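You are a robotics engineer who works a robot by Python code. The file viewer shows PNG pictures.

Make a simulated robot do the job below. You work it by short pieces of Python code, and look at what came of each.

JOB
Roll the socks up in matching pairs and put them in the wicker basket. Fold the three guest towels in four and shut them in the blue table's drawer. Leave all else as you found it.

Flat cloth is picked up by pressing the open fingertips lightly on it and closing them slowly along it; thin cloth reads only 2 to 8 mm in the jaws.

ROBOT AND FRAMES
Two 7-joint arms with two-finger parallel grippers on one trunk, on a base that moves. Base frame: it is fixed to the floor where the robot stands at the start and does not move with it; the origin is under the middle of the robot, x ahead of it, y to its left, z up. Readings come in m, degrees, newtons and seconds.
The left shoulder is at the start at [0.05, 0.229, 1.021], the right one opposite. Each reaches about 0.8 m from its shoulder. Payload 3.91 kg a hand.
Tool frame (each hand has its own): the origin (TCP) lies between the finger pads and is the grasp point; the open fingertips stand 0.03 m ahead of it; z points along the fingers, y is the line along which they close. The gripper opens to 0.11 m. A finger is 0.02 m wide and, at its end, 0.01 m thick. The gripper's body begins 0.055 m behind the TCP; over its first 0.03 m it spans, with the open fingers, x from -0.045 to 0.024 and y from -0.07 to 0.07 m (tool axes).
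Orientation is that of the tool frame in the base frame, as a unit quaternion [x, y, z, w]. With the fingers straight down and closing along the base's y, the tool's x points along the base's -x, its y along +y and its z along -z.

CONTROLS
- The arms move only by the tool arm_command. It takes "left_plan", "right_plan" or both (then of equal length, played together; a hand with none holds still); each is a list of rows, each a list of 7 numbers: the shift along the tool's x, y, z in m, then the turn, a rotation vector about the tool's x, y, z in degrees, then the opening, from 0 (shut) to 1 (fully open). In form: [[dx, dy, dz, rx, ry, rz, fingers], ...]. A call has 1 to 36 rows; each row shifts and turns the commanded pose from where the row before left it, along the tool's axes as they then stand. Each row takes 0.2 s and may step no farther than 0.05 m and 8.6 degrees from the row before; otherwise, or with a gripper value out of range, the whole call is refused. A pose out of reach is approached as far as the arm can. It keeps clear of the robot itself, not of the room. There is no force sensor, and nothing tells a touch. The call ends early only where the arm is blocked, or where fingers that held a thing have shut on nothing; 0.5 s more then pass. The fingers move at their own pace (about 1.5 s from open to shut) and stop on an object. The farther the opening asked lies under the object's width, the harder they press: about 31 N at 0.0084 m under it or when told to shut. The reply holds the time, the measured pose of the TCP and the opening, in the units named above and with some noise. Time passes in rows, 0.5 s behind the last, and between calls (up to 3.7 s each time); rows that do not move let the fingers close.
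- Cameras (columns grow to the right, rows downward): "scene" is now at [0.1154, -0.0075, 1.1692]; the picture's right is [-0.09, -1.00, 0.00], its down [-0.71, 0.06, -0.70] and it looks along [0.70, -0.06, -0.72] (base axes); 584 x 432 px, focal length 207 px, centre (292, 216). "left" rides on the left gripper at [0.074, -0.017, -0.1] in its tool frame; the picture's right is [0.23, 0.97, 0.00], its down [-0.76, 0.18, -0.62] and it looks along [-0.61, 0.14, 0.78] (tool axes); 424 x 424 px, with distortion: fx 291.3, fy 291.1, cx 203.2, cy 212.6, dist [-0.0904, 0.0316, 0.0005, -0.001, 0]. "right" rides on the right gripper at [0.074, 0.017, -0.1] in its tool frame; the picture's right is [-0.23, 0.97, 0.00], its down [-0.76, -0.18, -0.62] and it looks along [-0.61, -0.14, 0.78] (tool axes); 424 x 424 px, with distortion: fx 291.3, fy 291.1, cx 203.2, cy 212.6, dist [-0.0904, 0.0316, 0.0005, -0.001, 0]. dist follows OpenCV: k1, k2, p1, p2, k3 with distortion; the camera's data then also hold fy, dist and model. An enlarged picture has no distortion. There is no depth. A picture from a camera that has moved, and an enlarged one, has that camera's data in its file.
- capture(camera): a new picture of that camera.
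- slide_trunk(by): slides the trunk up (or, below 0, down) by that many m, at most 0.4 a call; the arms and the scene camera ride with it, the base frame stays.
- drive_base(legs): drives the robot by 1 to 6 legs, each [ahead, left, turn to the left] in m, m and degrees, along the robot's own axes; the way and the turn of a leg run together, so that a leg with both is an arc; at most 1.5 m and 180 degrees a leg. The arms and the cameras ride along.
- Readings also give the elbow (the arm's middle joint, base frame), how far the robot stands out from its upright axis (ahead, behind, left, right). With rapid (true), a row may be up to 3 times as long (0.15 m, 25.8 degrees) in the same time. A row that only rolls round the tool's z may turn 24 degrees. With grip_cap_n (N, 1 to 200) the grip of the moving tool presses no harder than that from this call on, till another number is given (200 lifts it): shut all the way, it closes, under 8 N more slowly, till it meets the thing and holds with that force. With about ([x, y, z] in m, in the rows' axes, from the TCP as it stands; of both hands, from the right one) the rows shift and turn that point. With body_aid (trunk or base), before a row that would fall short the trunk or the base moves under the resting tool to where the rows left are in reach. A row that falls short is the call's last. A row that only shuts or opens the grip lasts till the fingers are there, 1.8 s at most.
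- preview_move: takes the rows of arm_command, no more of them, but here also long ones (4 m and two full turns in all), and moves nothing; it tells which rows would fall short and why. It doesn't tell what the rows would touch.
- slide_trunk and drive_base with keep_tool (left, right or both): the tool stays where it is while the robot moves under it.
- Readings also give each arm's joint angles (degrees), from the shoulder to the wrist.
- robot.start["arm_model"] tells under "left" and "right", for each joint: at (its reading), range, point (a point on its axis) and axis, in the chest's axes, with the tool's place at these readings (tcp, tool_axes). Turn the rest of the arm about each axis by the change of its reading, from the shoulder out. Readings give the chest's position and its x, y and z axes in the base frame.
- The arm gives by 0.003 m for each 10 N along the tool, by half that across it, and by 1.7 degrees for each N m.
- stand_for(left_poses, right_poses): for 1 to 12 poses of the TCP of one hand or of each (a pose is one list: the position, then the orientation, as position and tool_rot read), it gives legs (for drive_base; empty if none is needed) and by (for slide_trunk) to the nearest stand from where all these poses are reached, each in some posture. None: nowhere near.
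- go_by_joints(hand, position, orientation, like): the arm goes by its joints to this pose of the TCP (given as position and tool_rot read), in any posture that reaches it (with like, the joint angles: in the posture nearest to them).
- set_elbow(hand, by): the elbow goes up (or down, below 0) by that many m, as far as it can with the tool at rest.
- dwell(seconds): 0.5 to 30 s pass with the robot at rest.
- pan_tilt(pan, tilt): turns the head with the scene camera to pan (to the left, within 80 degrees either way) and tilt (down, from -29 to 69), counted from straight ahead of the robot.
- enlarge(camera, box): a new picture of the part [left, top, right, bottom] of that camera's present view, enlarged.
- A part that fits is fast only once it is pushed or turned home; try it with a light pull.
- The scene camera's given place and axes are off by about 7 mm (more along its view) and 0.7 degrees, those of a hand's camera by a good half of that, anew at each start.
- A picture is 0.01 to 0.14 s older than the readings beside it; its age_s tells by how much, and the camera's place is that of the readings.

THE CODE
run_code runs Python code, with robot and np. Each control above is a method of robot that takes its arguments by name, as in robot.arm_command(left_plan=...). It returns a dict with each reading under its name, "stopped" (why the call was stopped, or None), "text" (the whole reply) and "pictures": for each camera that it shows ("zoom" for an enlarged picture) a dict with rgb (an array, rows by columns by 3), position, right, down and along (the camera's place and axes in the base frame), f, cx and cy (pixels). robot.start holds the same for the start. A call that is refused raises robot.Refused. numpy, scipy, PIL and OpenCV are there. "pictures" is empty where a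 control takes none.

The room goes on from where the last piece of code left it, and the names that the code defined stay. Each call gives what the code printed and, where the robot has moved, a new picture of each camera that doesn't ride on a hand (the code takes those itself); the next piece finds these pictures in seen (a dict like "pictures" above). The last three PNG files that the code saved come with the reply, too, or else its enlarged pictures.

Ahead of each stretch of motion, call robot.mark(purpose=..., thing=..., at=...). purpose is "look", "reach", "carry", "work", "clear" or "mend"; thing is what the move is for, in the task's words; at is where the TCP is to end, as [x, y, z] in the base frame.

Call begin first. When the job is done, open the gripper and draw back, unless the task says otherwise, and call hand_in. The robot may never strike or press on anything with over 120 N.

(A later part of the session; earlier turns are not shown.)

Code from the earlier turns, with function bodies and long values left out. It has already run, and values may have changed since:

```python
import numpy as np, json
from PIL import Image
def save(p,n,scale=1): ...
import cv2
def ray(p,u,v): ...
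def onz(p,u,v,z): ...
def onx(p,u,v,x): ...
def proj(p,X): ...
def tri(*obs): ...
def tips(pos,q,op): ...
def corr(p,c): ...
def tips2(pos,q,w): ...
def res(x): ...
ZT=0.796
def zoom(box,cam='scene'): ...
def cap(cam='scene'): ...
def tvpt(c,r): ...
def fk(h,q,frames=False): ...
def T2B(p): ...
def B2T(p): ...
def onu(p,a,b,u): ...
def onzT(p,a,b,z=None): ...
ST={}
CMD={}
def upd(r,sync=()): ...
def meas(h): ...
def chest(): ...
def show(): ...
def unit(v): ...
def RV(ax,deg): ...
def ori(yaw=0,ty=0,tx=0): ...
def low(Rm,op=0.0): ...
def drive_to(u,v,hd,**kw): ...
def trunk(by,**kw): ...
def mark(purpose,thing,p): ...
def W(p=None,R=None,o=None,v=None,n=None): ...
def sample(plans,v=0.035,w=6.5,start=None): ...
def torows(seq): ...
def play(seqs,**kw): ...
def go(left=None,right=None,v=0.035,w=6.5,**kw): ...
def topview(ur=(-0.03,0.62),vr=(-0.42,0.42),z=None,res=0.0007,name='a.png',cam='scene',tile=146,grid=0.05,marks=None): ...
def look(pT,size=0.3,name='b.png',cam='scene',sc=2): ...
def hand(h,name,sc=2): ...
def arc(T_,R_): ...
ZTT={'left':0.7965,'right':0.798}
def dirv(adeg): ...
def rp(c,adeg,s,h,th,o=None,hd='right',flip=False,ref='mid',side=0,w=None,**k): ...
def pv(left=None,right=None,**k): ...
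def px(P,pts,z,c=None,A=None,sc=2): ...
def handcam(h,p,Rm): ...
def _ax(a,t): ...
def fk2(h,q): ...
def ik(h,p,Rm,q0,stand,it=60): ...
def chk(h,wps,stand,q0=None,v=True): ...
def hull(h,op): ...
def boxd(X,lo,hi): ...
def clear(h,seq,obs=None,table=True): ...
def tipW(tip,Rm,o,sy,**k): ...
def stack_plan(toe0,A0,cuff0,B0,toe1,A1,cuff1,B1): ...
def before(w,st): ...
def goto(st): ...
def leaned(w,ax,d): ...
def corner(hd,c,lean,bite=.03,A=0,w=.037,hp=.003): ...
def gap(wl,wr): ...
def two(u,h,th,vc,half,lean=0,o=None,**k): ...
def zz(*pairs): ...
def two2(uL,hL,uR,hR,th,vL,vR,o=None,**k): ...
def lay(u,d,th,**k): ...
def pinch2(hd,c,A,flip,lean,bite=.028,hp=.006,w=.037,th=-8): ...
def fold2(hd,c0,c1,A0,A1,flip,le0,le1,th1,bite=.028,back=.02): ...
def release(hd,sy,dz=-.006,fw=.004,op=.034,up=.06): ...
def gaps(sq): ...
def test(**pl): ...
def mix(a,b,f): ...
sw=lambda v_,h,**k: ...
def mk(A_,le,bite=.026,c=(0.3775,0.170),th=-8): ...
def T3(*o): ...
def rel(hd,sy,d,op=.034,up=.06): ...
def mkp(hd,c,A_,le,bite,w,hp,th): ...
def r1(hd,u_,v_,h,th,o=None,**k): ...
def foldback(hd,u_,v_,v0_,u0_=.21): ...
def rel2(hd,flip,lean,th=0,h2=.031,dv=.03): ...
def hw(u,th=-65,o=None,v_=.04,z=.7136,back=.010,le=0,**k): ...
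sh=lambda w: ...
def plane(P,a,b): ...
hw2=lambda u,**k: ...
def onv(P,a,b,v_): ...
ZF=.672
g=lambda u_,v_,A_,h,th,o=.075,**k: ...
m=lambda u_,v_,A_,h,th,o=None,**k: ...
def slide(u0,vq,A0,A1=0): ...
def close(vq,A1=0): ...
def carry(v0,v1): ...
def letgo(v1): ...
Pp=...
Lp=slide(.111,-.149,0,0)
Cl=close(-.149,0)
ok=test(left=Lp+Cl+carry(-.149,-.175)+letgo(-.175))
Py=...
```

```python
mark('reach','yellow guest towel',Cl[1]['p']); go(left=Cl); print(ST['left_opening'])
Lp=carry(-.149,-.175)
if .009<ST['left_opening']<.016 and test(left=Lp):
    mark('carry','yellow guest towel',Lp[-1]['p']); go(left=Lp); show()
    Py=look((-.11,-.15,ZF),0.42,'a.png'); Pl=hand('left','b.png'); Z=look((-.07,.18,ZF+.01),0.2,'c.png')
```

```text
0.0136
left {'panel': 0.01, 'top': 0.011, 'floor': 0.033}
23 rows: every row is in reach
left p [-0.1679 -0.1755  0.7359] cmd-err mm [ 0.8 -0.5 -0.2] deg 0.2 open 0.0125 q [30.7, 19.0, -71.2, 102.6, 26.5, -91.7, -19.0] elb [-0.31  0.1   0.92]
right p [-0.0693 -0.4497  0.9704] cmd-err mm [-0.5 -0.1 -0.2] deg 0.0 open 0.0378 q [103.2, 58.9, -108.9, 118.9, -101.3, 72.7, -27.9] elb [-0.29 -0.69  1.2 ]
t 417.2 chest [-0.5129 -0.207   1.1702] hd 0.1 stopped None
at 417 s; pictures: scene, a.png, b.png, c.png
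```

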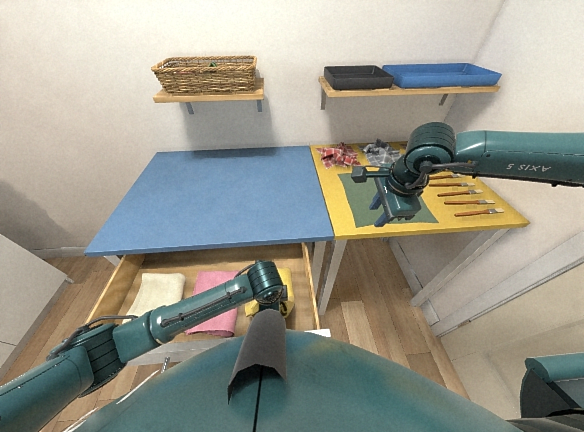

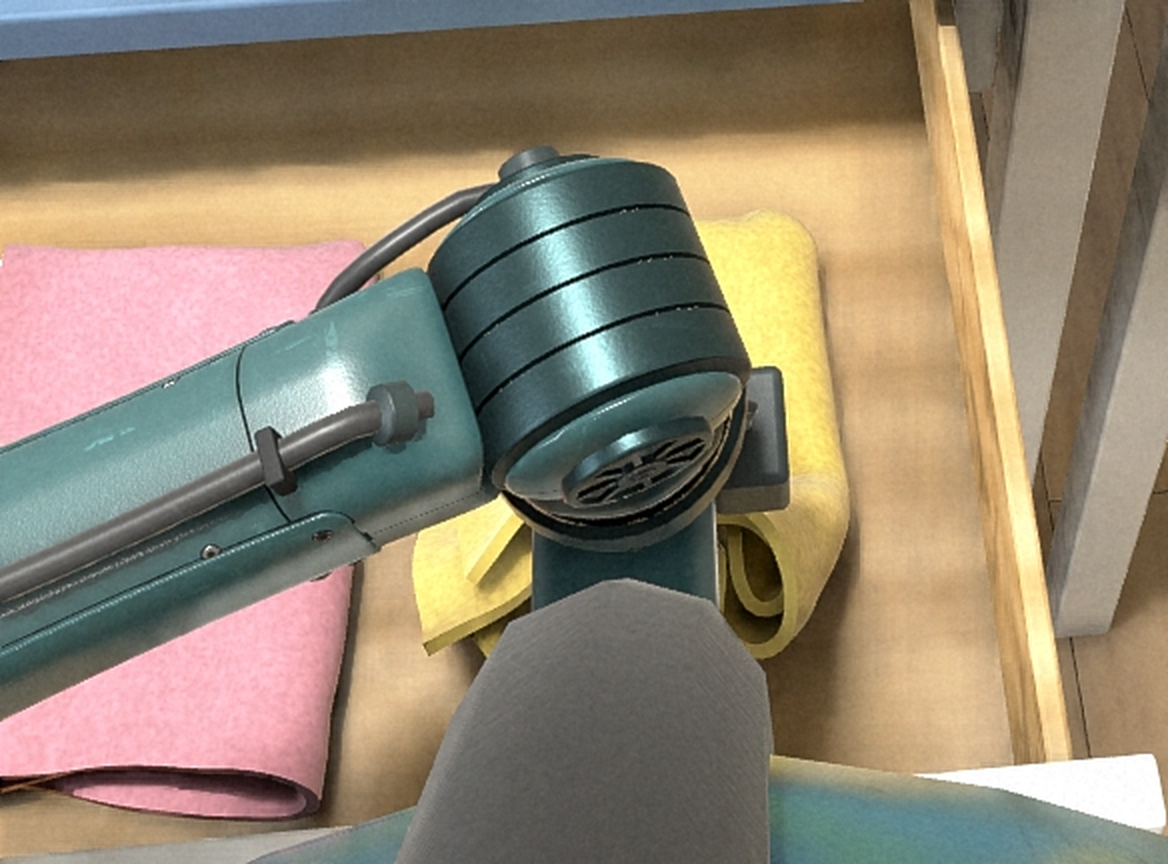

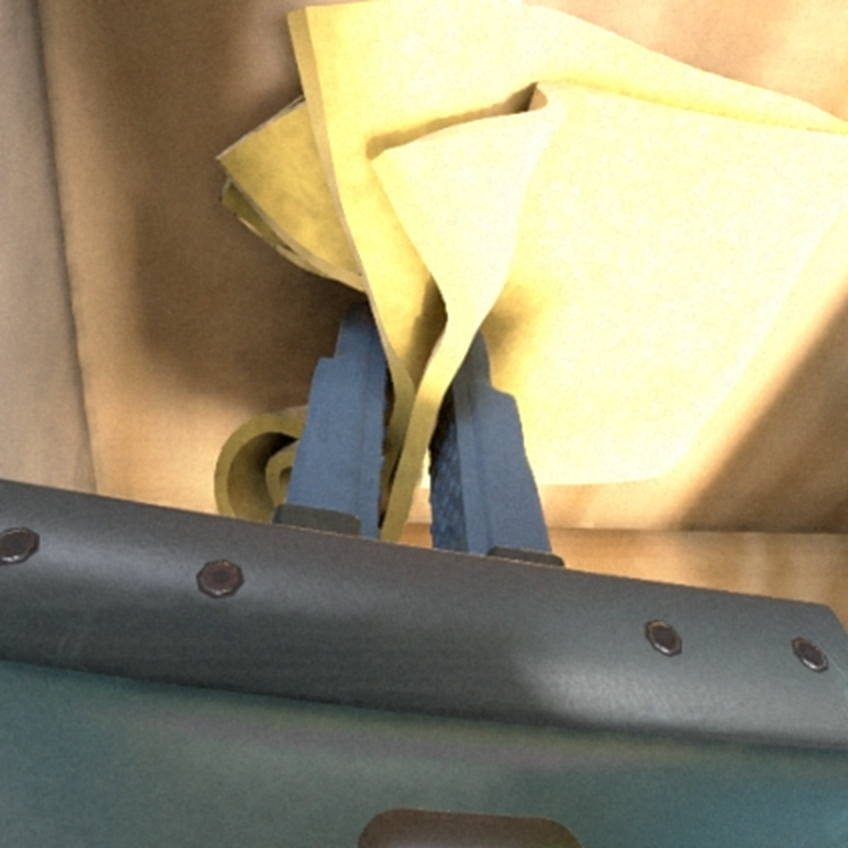

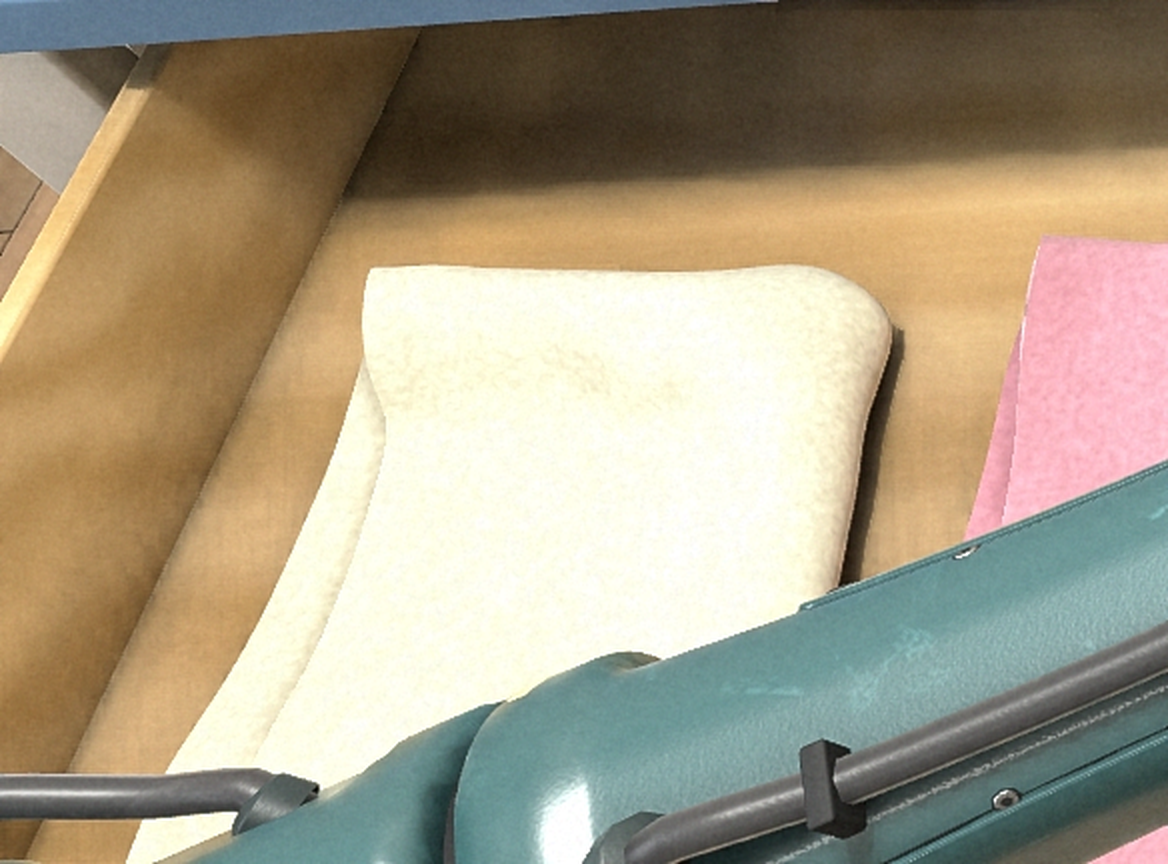

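```python
Lp=letgo(-.175); Lp[2]=g(-.168,-.17,0,-.03,-3,.055); Lp+=[g(-.165,-.125,0,.01,-5,.05)]
if test(left=Lp):
    mark('clear','yellow guest towel',Lp[-1]['p']); go(left=Lp,v=.04); show()
    Py=look((-.11,-.15,ZF),0.42,'a.png'); Pl=hand('left','b.png')
```

```text
left {'panel': 0.008, 'floor': 0.032}
10 rows: every row is in reach
left p [-0.1923 -0.1255  0.8339] cmd-err mm [ 0.2 -0.5 -0.3] deg 0.2 open 0.0517 q [38.0, 29.2, -67.3, 122.5, 42.9, -104.7, -13.3] elb [-0.29  0.16  0.96]
right p [-0.0693 -0.4497  0.9705] cmd-err mm [-0.5 -0.2 -0.1] deg 0.0 open 0.0378 q [103.2, 58.9, -108.9, 118.9, -101.3, 72.7, -27.9] elb [-0.29 -0.69  1.2 ]
t 419.7 chest [-0.5129 -0.2071  1.1704] hd 0.1 stopped None
at 420 s; pictures: scene, a.png, b.png
```

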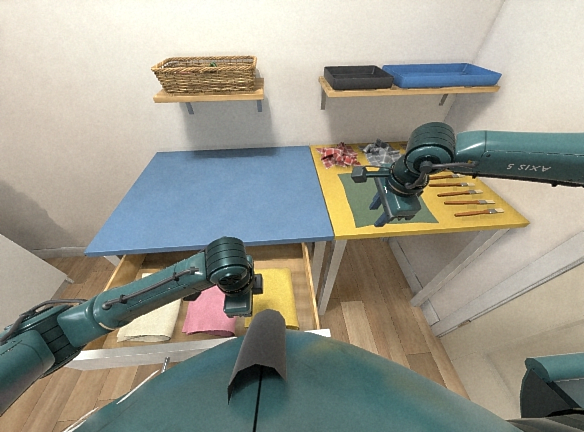

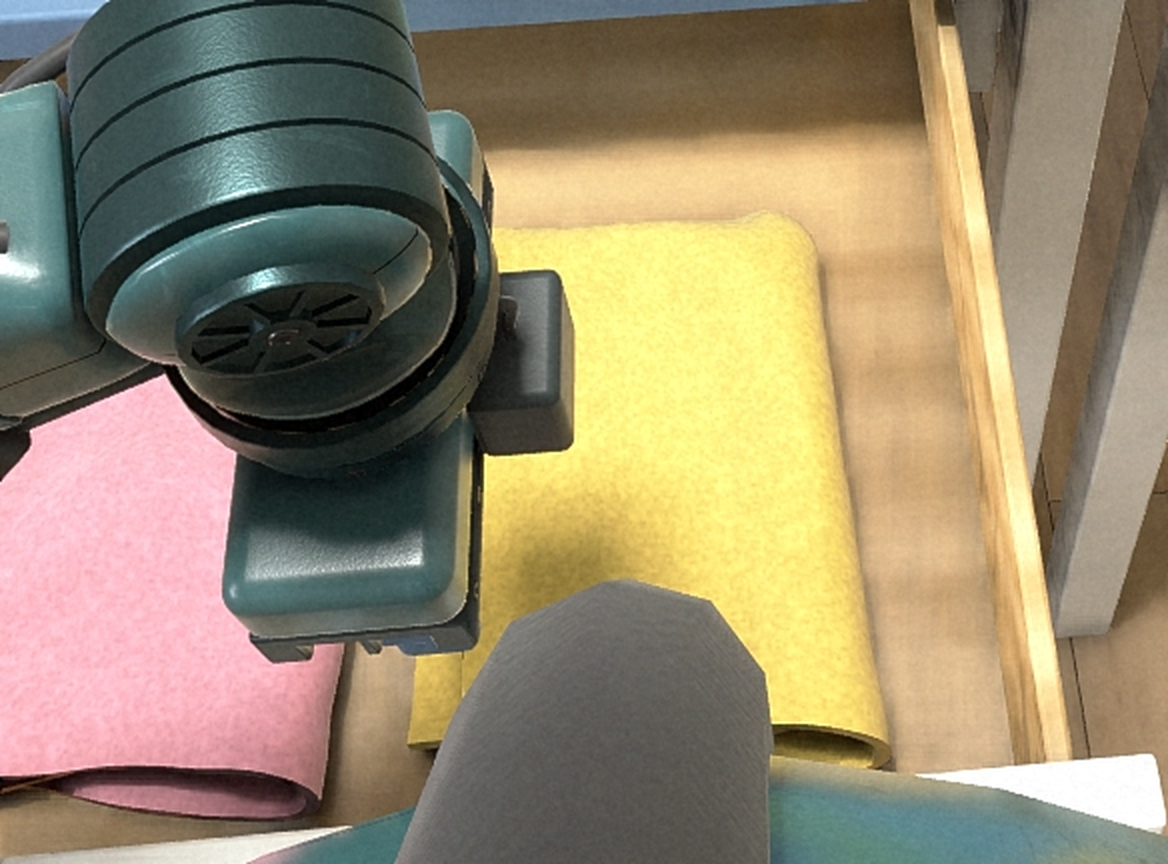

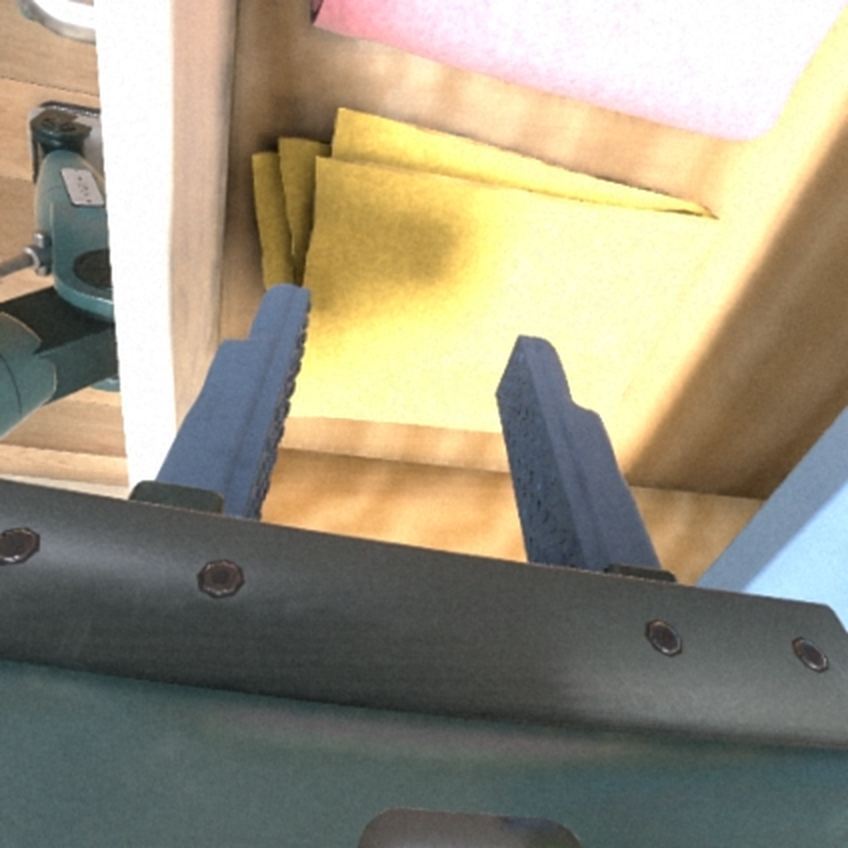

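```python
px(Pl,[(252,153)],ZF+.0045); px(Pl,[(279,138)],ZF+.009); px(Pl,[(338,108)],ZF+.0135); px(Pl,[(316,156)],ZF+.018); px(Pl,[(715,215)],ZF+.018)
Zl=zoom([100,25,220,145],'left'); save(Zl,'a.png',2)
px(Py,[(410,745),(890,750),(815,240)],ZF+.015)
```

```text
(252, 153) [-0.246 -0.122  0.676] 
(279, 138) [-0.235 -0.113  0.681] 
(338, 108) [-0.214 -0.097  0.686] 
(316, 156) [-0.22  -0.115  0.69 ] 
(715, 215) [-0.045 -0.101  0.69 ] 
(410, 745) [-0.212 -0.098  0.687] 
(890, 750) [-0.226 -0.248  0.687] 
(815, 240) [-0.047 -0.238  0.687]
at 420 s; pictures: a.png
```

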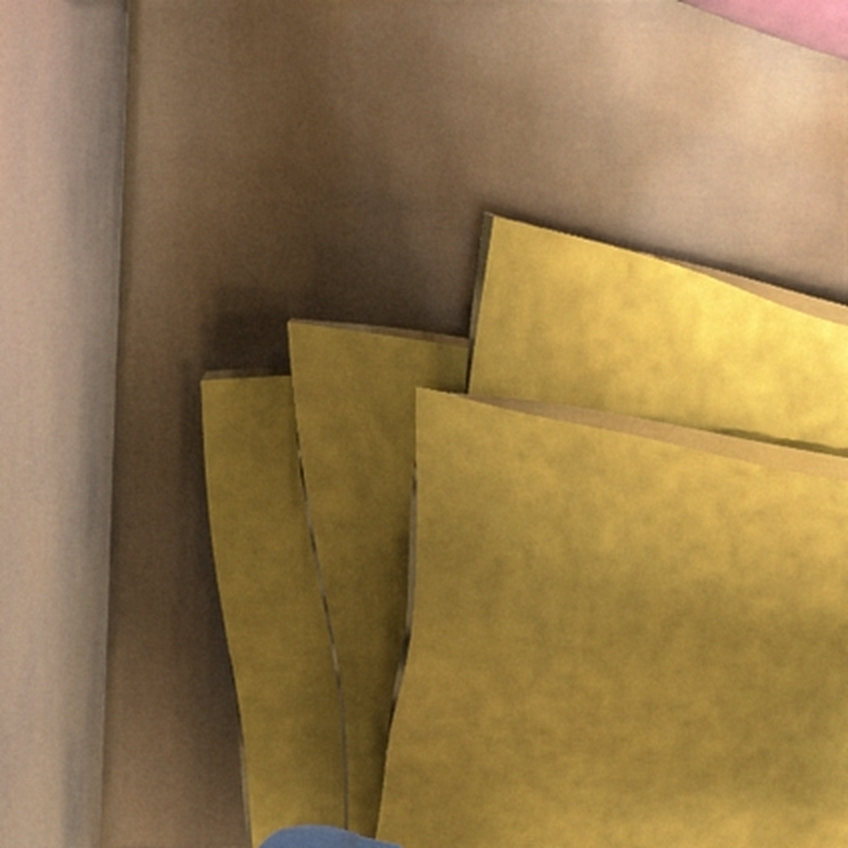

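```python
w1=W((-.20,.05,.845),ori(-90,0,-12),.04); w2=W((-.215,.20,.84),ori(-90,0,-22),.03)
ps=lambda u_,o=0,**k: rp((u_,.12),0,0,.728-ZTT['left'],-60,o,hd='left',**k)
Lq=[W((-.31,.19,.825),ori(-90,0,-40),.012),ps(-.295),ps(-.27,v=.014),ps(-.03,v=.028),ps(.005,v=.009)]
sq=sample(dict(left=[w1,w2]+Lq[:2])); clear('left',sq['left'])
if pv(left=[w1,w2]+Lq):
    mark('reach',"blue table's drawer",Lq[1]['p']); go(left=[w1,w2],v=.04); show()
    Z=look((-.12,0,ZF),0.68,'a.png'); Pl=hand('left','b.png'); Zl=zoom([280,80,424,224],'left'); save(Zl,'c.png',2)
```

```text
left {'panel': 0.013}
31 rows: every row is in reach
left p [-0.2152  0.1999  0.8398] cmd-err mm [-0.2 -0.1 -0.2] deg 0.1 open 0.0297 q [17.2, 101.9, -62.0, 129.8, 43.0, -34.6, -31.4] elb [-0.47  0.33  1.22]
right p [-0.0694 -0.4497  0.9704] cmd-err mm [-0.6 -0.2 -0.2] deg 0.0 open 0.0378 q [103.2, 58.9, -108.9, 118.9, -101.3, 72.7, -27.9] elb [-0.29 -0.69  1.2 ]
t 422.0 chest [-0.5129 -0.2071  1.1704] hd 0.1 stopped None
at 422 s; pictures: scene, a.png, b.png, c.png
```

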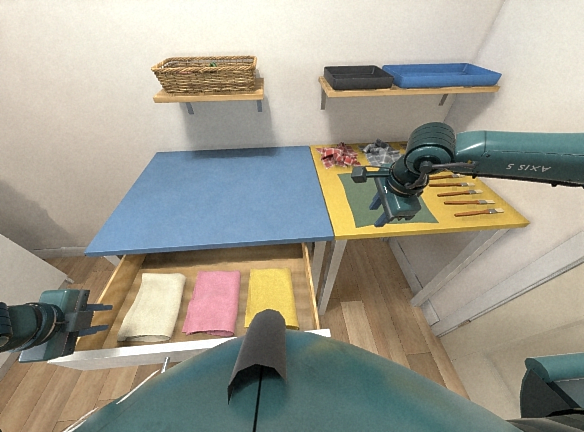

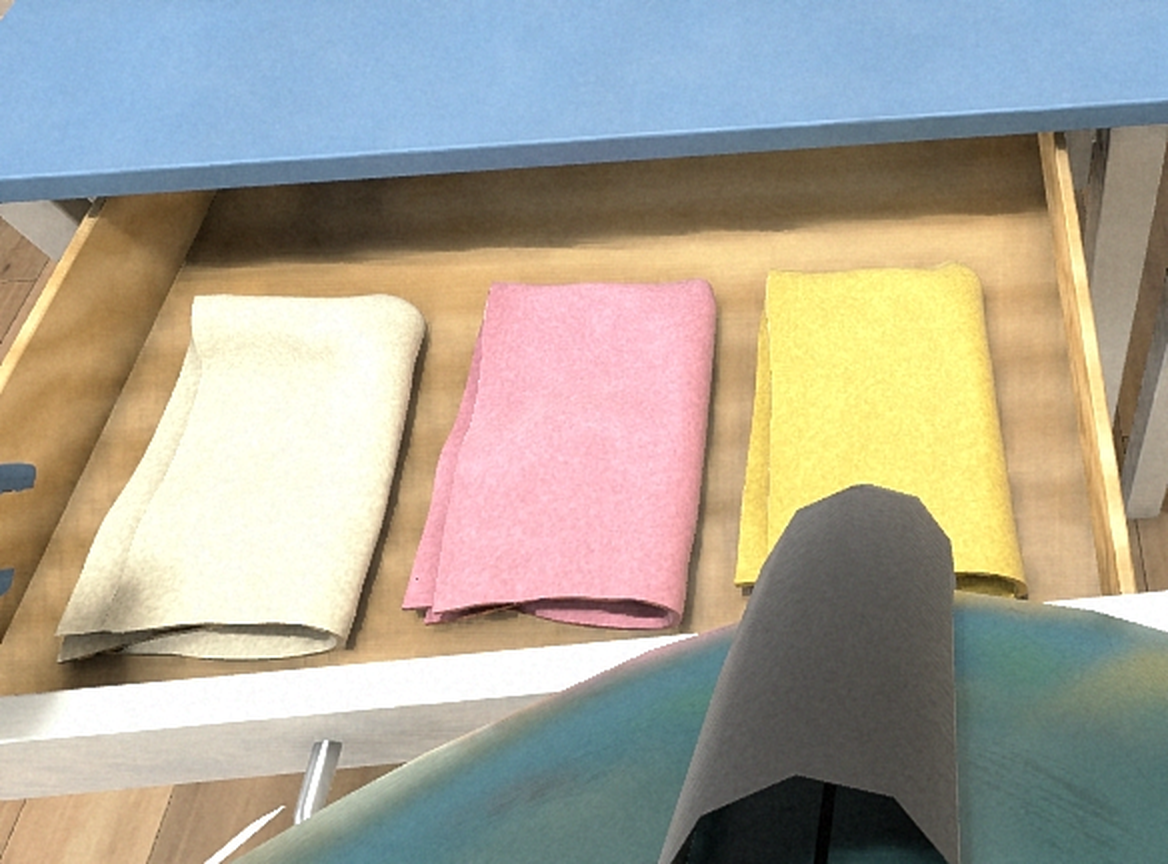

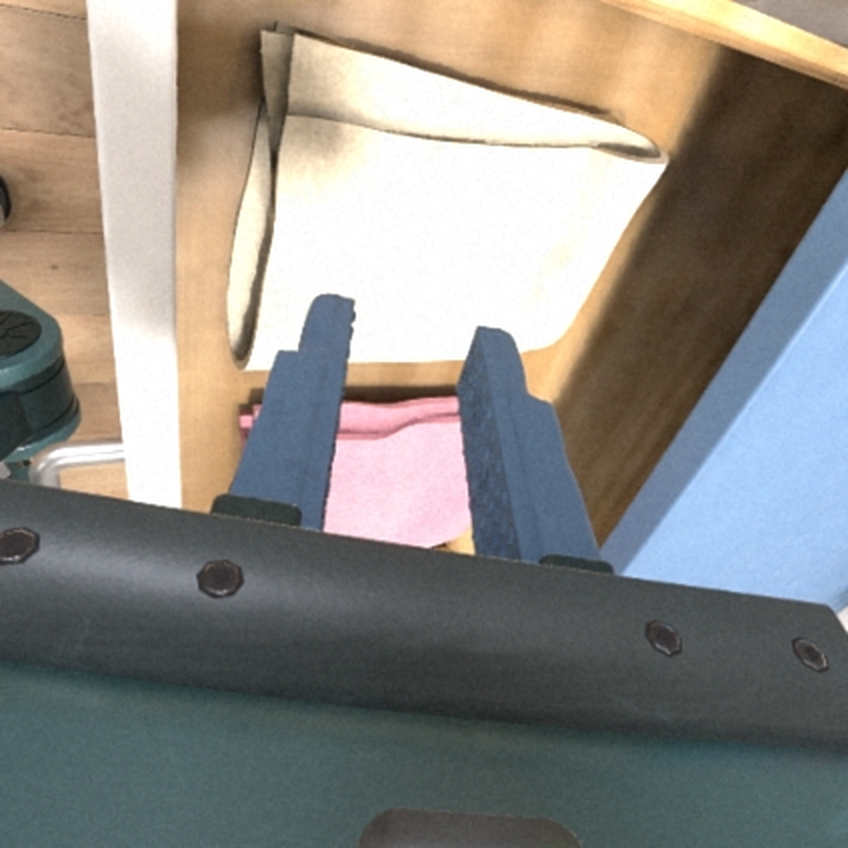

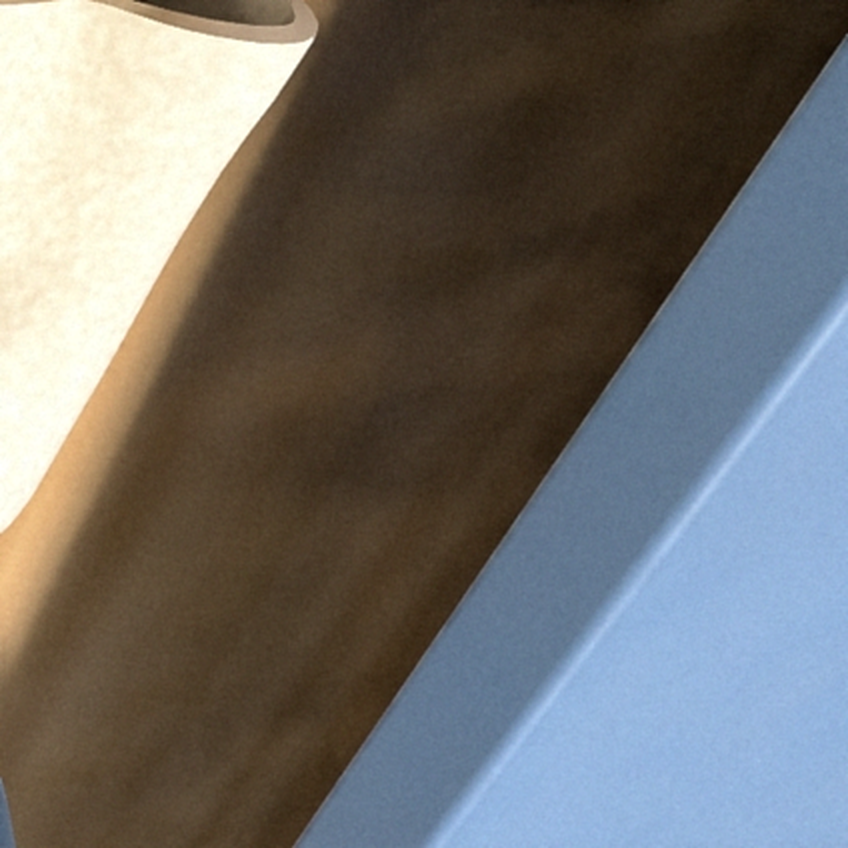

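```python
px(Pl,[(275,22)],ZF+.0045); px(Pl,[(261,30)],ZF+.009); px(Pl,[(297,35),(480,90)],ZF+.0135); px(Pl,[(287,115),(480,143),(238,368),(560,345)],ZF+.018)
T3((Z,193,296),(Pl,667,158)); T3((Z,56,634),(Pl,297,35)); T3((Z,58,661),(Pl,261,30))
Zl=zoom([230,20,350,140],'left'); save(Zl,'a.png',2); Zl=zoom([100,0,200,100],'left'); save(Zl,'b.png',2)
```

```text
(275, 22) [-0.217  0.251  0.676] 
(261, 30) [-0.223  0.248  0.681] 
(297, 35) [-0.211  0.249  0.686] 
(480, 90) [-0.132  0.243  0.686] 
(287, 115) [-0.212  0.223  0.69 ] 
(480, 143) [-0.128  0.223  0.69 ] 
(238, 368) [-0.224  0.106  0.69 ] 
(560, 345) [-0.034  0.118  0.69 ] 
[-0.034  0.236  0.708] h -0.088 [0.0022, 0.0022]
[-0.208  0.249  0.681] h -0.115 [0.0017, 0.0017]
[-0.219  0.247  0.674] h -0.122 [0.0022, 0.0022]
at 422 s; pictures: a.png, b.png
```

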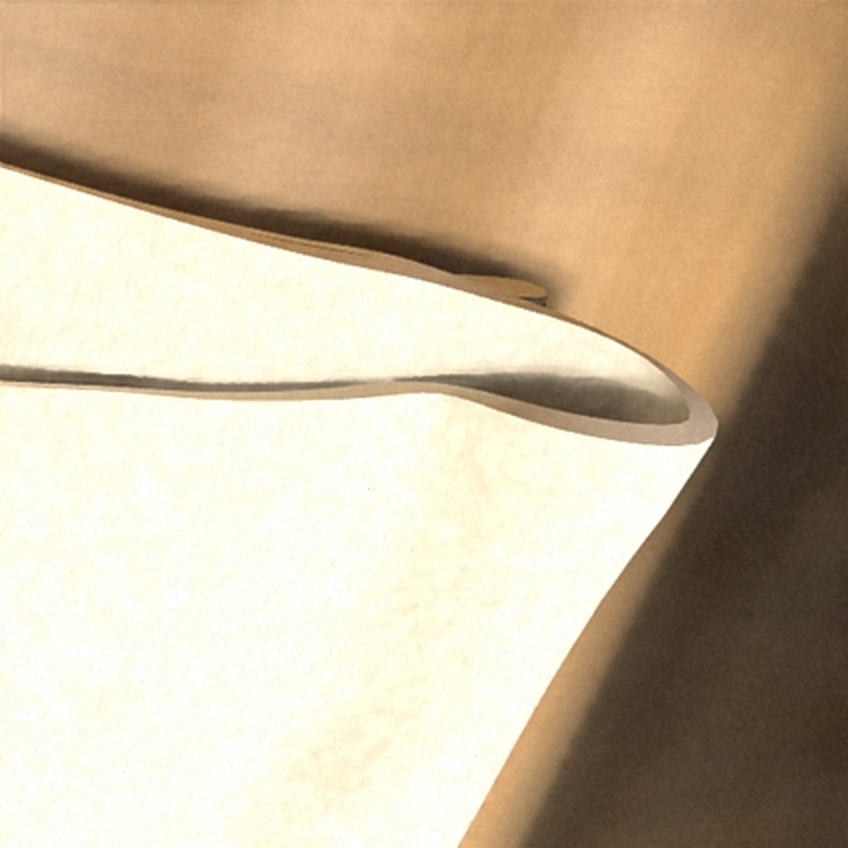

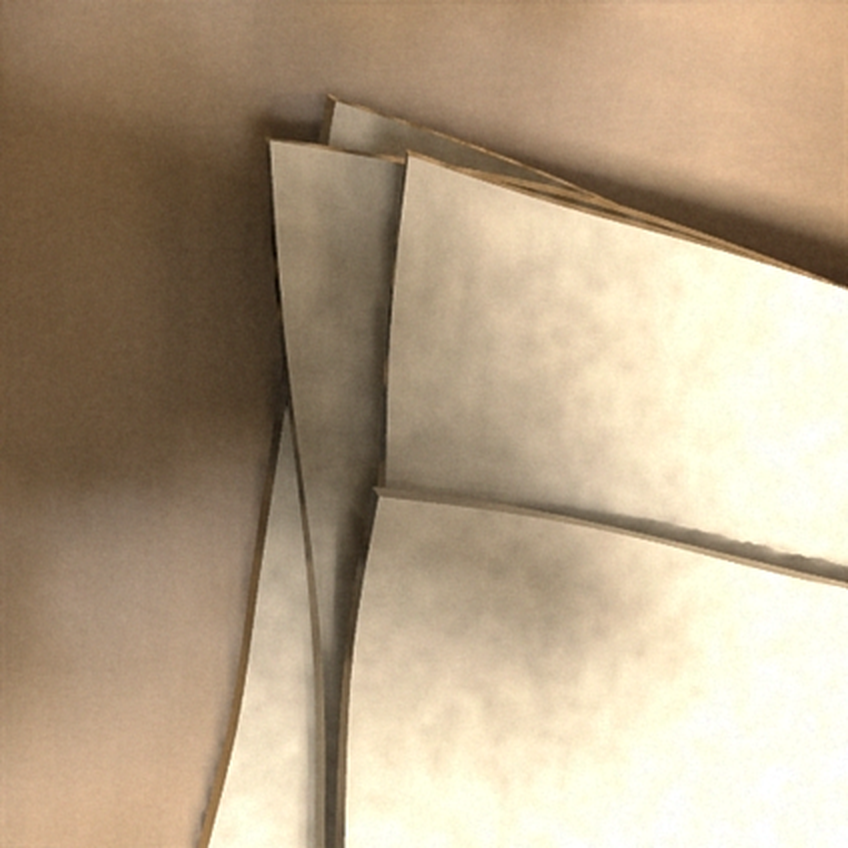

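```python
Zl=zoom([270,28,341,99],'left'); a=Zl['rgb'].astype(float); Image.fromarray(Zl['rgb']).resize((1000,1000),Image.LANCZOS).save('a.png')
Z2=look((-.06,.16,ZF+.015),0.12,'b.png'); a=Z2['rgb'].astype(float).mean(2); a=cv2.GaussianBlur(a,(0,0),1.5); lo,hi=np.percentile(a[a>200],[1,99.5]); Image.fromarray(np.uint8(np.clip((a-lo)/(hi-lo),0,1)*255)).resize((1168,864)).save('c.png')
```

```text
at 422 s; pictures: a.png, b.png, c.png
```

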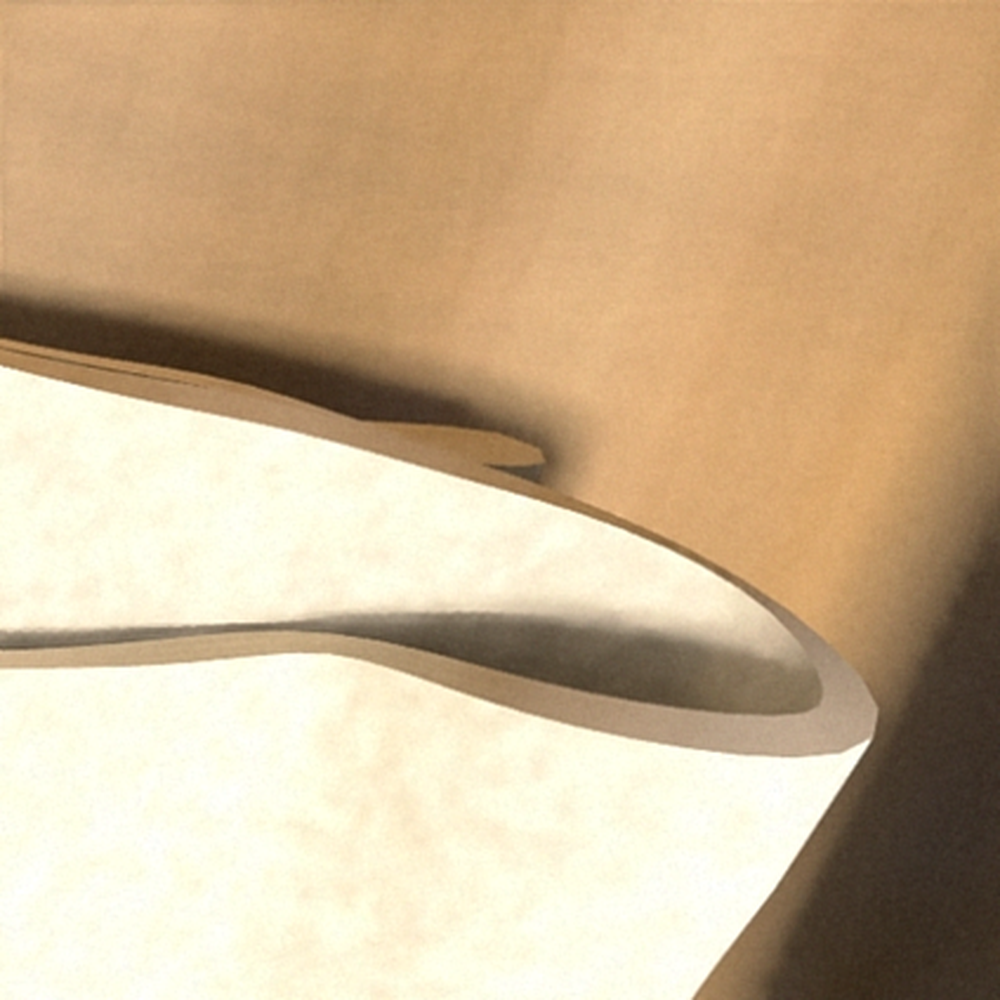

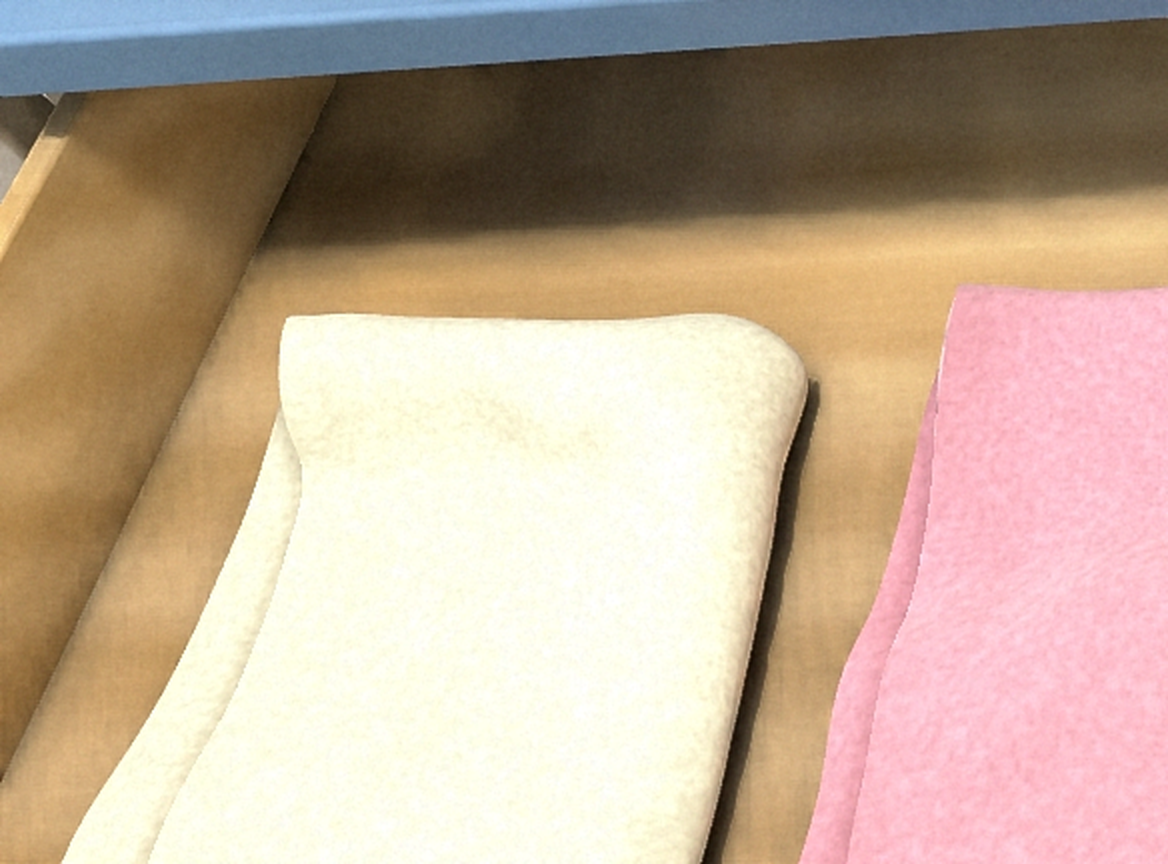

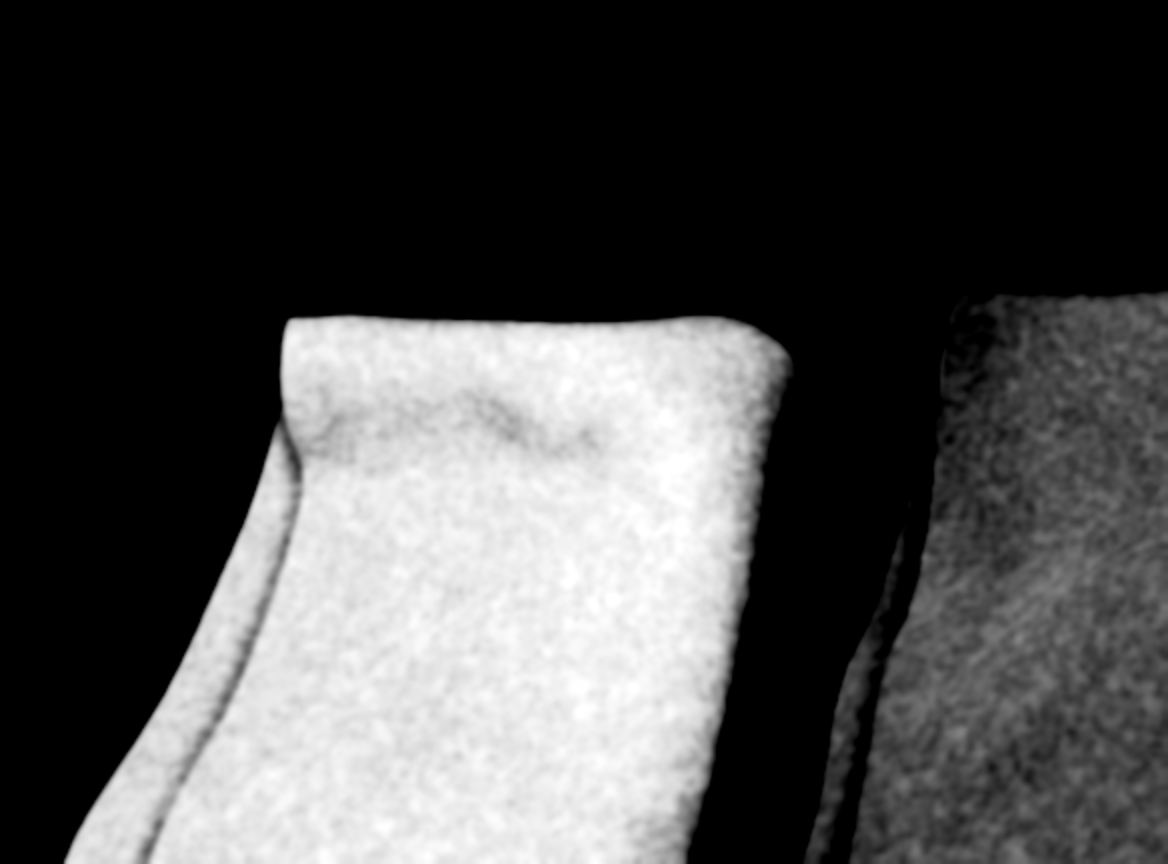

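```python
Lq=[W((-.31,.185,.822),ori(-90,0,-42),.012),ps(-.297),ps(-.27,v=.014),ps(-.03,v=.026),ps(.005,v=.009)]
sq=sample(dict(left=Lq[:2])); clear('left',sq['left'])
if pv(left=Lq):
    mark('work',"blue table's drawer",Lq[-1]['p']); go(left=Lq); show()
    Z=look((0,-.1,.73),0.6,'a.png'); Pl=hand('left','b.png'); Z2=look((0,-.3,.73),0.15,'c.png')
```

```text
left {'panel': 0.014}
22 rows: every row is in reach
left p [-0.0269  0.1198  0.7419] cmd-err mm [-5.9 -0.2 -1.1] deg 0.4 open 0.0 q [50.1, 58.4, -104.5, 94.9, -32.5, -43.6, 32.8] elb [-0.33  0.28  1.05]
right p [-0.0704 -0.4493  0.9711] cmd-err mm [-1.6  0.2  0.5] deg 0.1 open 0.0378 q [103.2, 58.9, -109.0, 118.9, -101.3, 72.7, -27.9] elb [-0.29 -0.69  1.21]
t 426.8 chest [-0.5145 -0.2073  1.1708] hd 0.1 stopped None
at 427 s; pictures: scene, a.png, b.png, c.png
```

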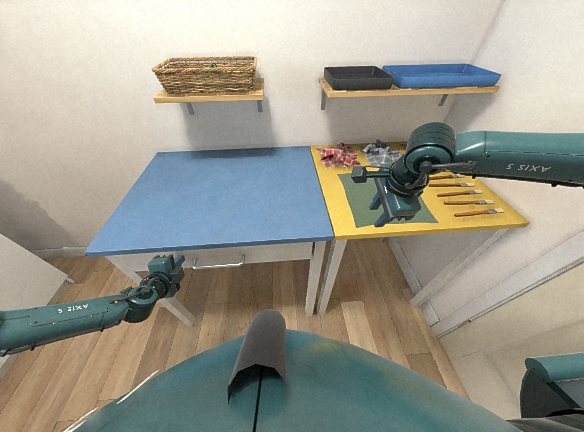

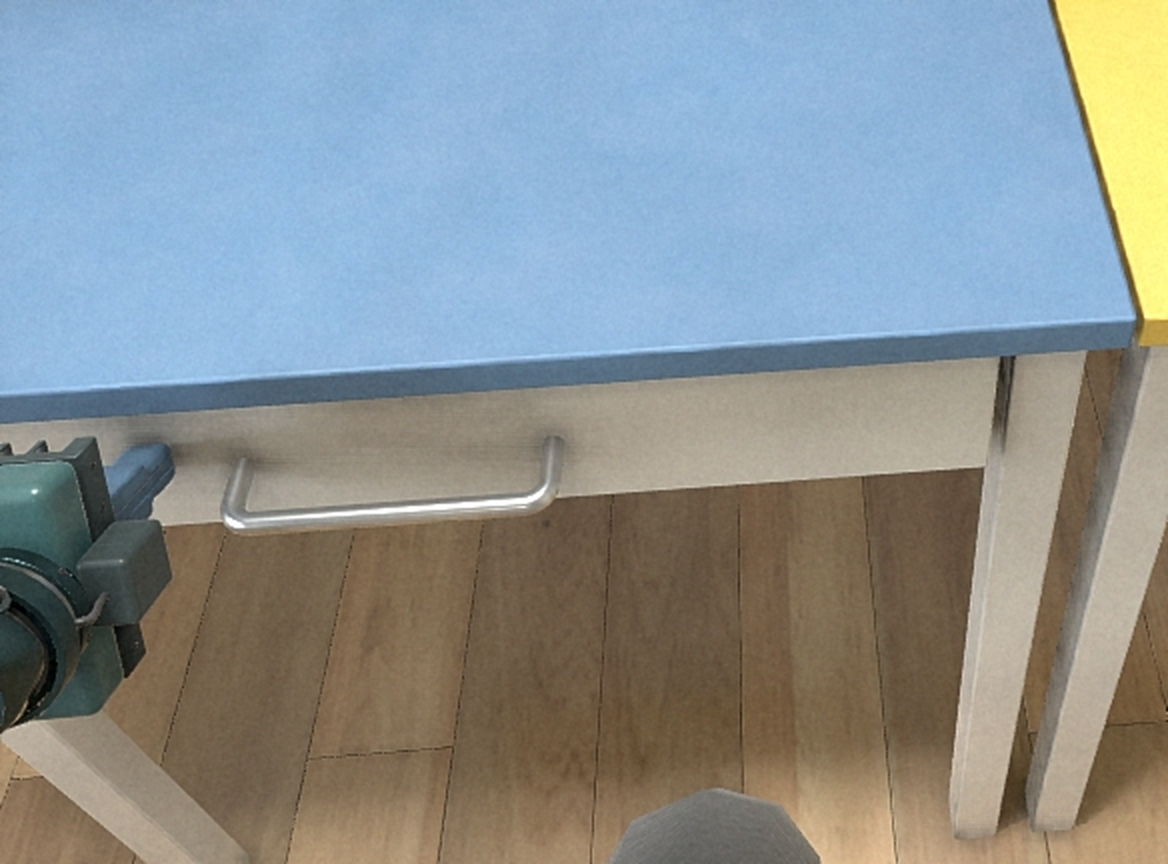

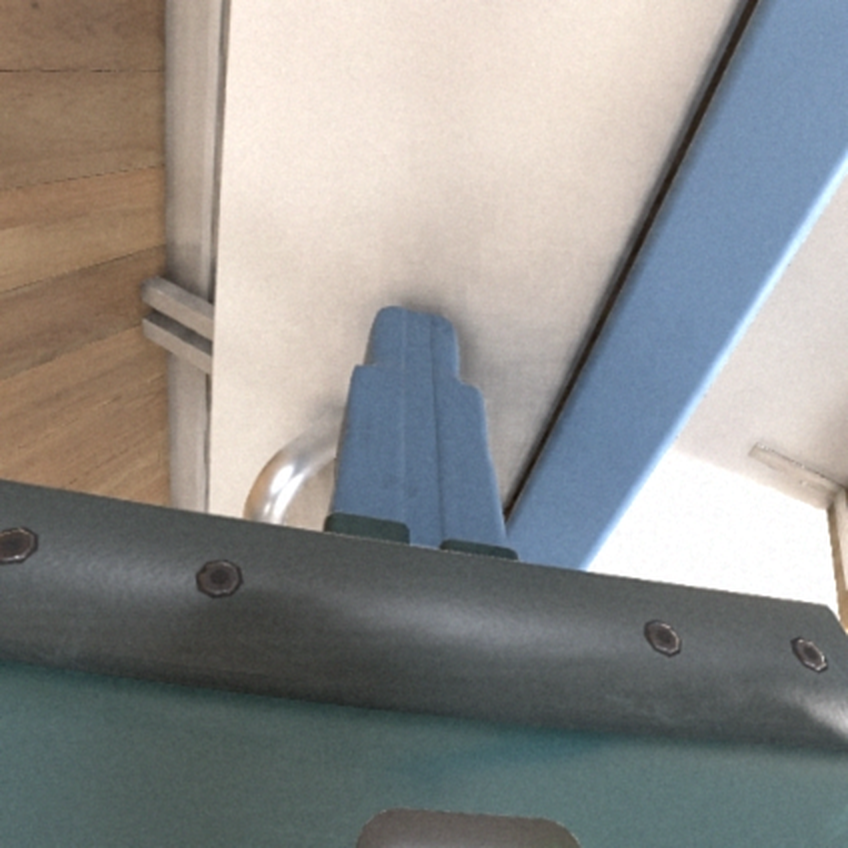

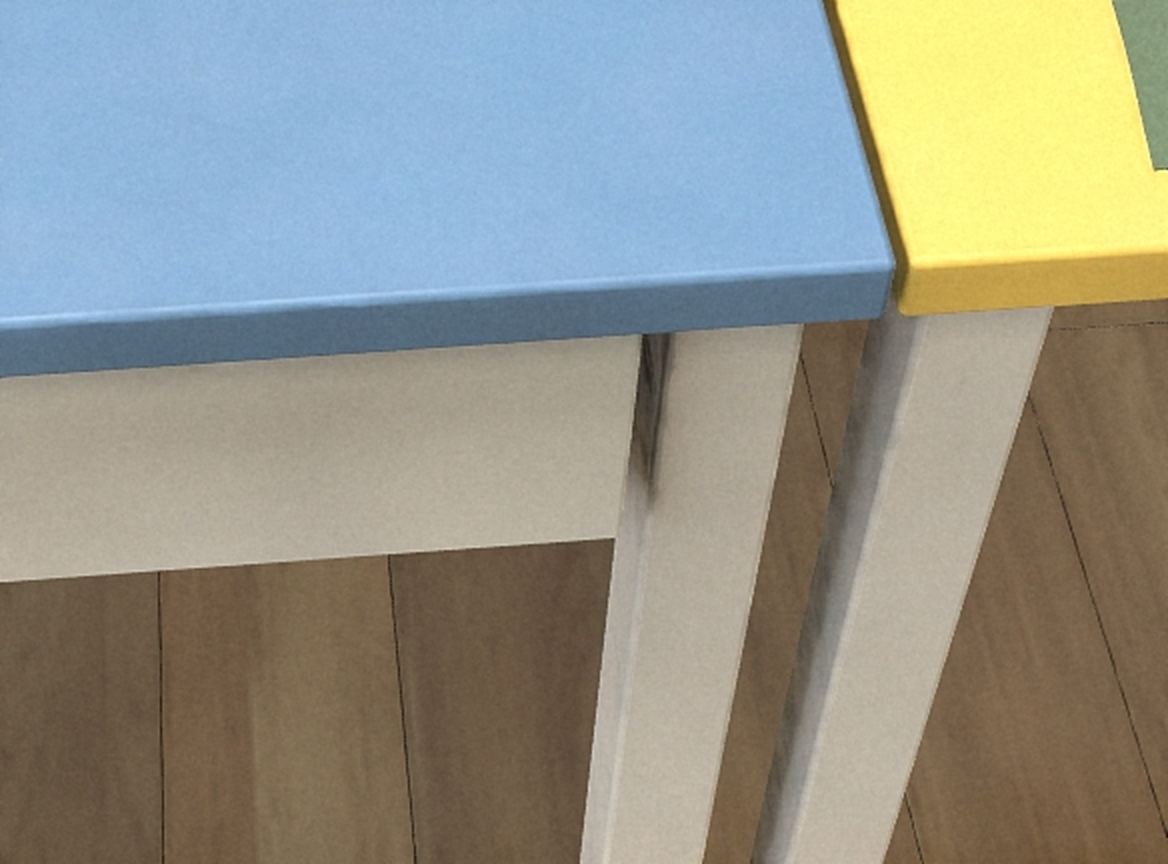

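```python
Lp=[ps(-.05,.02,v=.025),W((-.16,.13,.83),ori(-90,0,-42),.11,n=6)]
Rp=[W(o=.05),W(CMD['right'][0]+[-.04,0,0],o=.11)]
if test(left=Lp,right=Rp):
    mark('clear',"blue table's drawer",Lp[-1]['p']); go(left=Lp,right=Rp); show()
    Z=look((-0.03,0.02,.73),0.3,'a.png'); Zb=look((.48,0,1.15),0.42,'b.png'); Zy=look((.3,-.7,ZT),0.9,'c.png')
    px(Z,[(480,475),(900,444)],.7115)
```

```text
left {'panel': 0.0, 'top': 0.019, 'floor': 0.036, 'table(body)': 0.047}
right {}
gap 0.448
9 rows: every row is in reach
left p [-0.1597  0.1297  0.8291] cmd-err mm [ 0.3 -0.3 -0.9] deg 0.2 open 0.1096 q [57.3, 85.6, -106.6, 131.4, -2.0, -45.6, 2.6] elb [-0.43  0.33  1.14]
right p [-0.1094 -0.4493  0.9707] cmd-err mm [-0.6  0.2  0.1] deg 0.2 open 0.1096 q [103.4, 63.5, -108.8, 127.9, -103.7, 74.6, -23.4] elb [-0.31 -0.71  1.2 ]
t 429.0 chest [-0.5129 -0.2072  1.1705] hd 0.1 stopped None
(480, 475) [-0.028  0.054  0.712] 
(900, 444) [-0.028 -0.059  0.712]
at 429 s; pictures: scene, a.png, b.png, c.png
```

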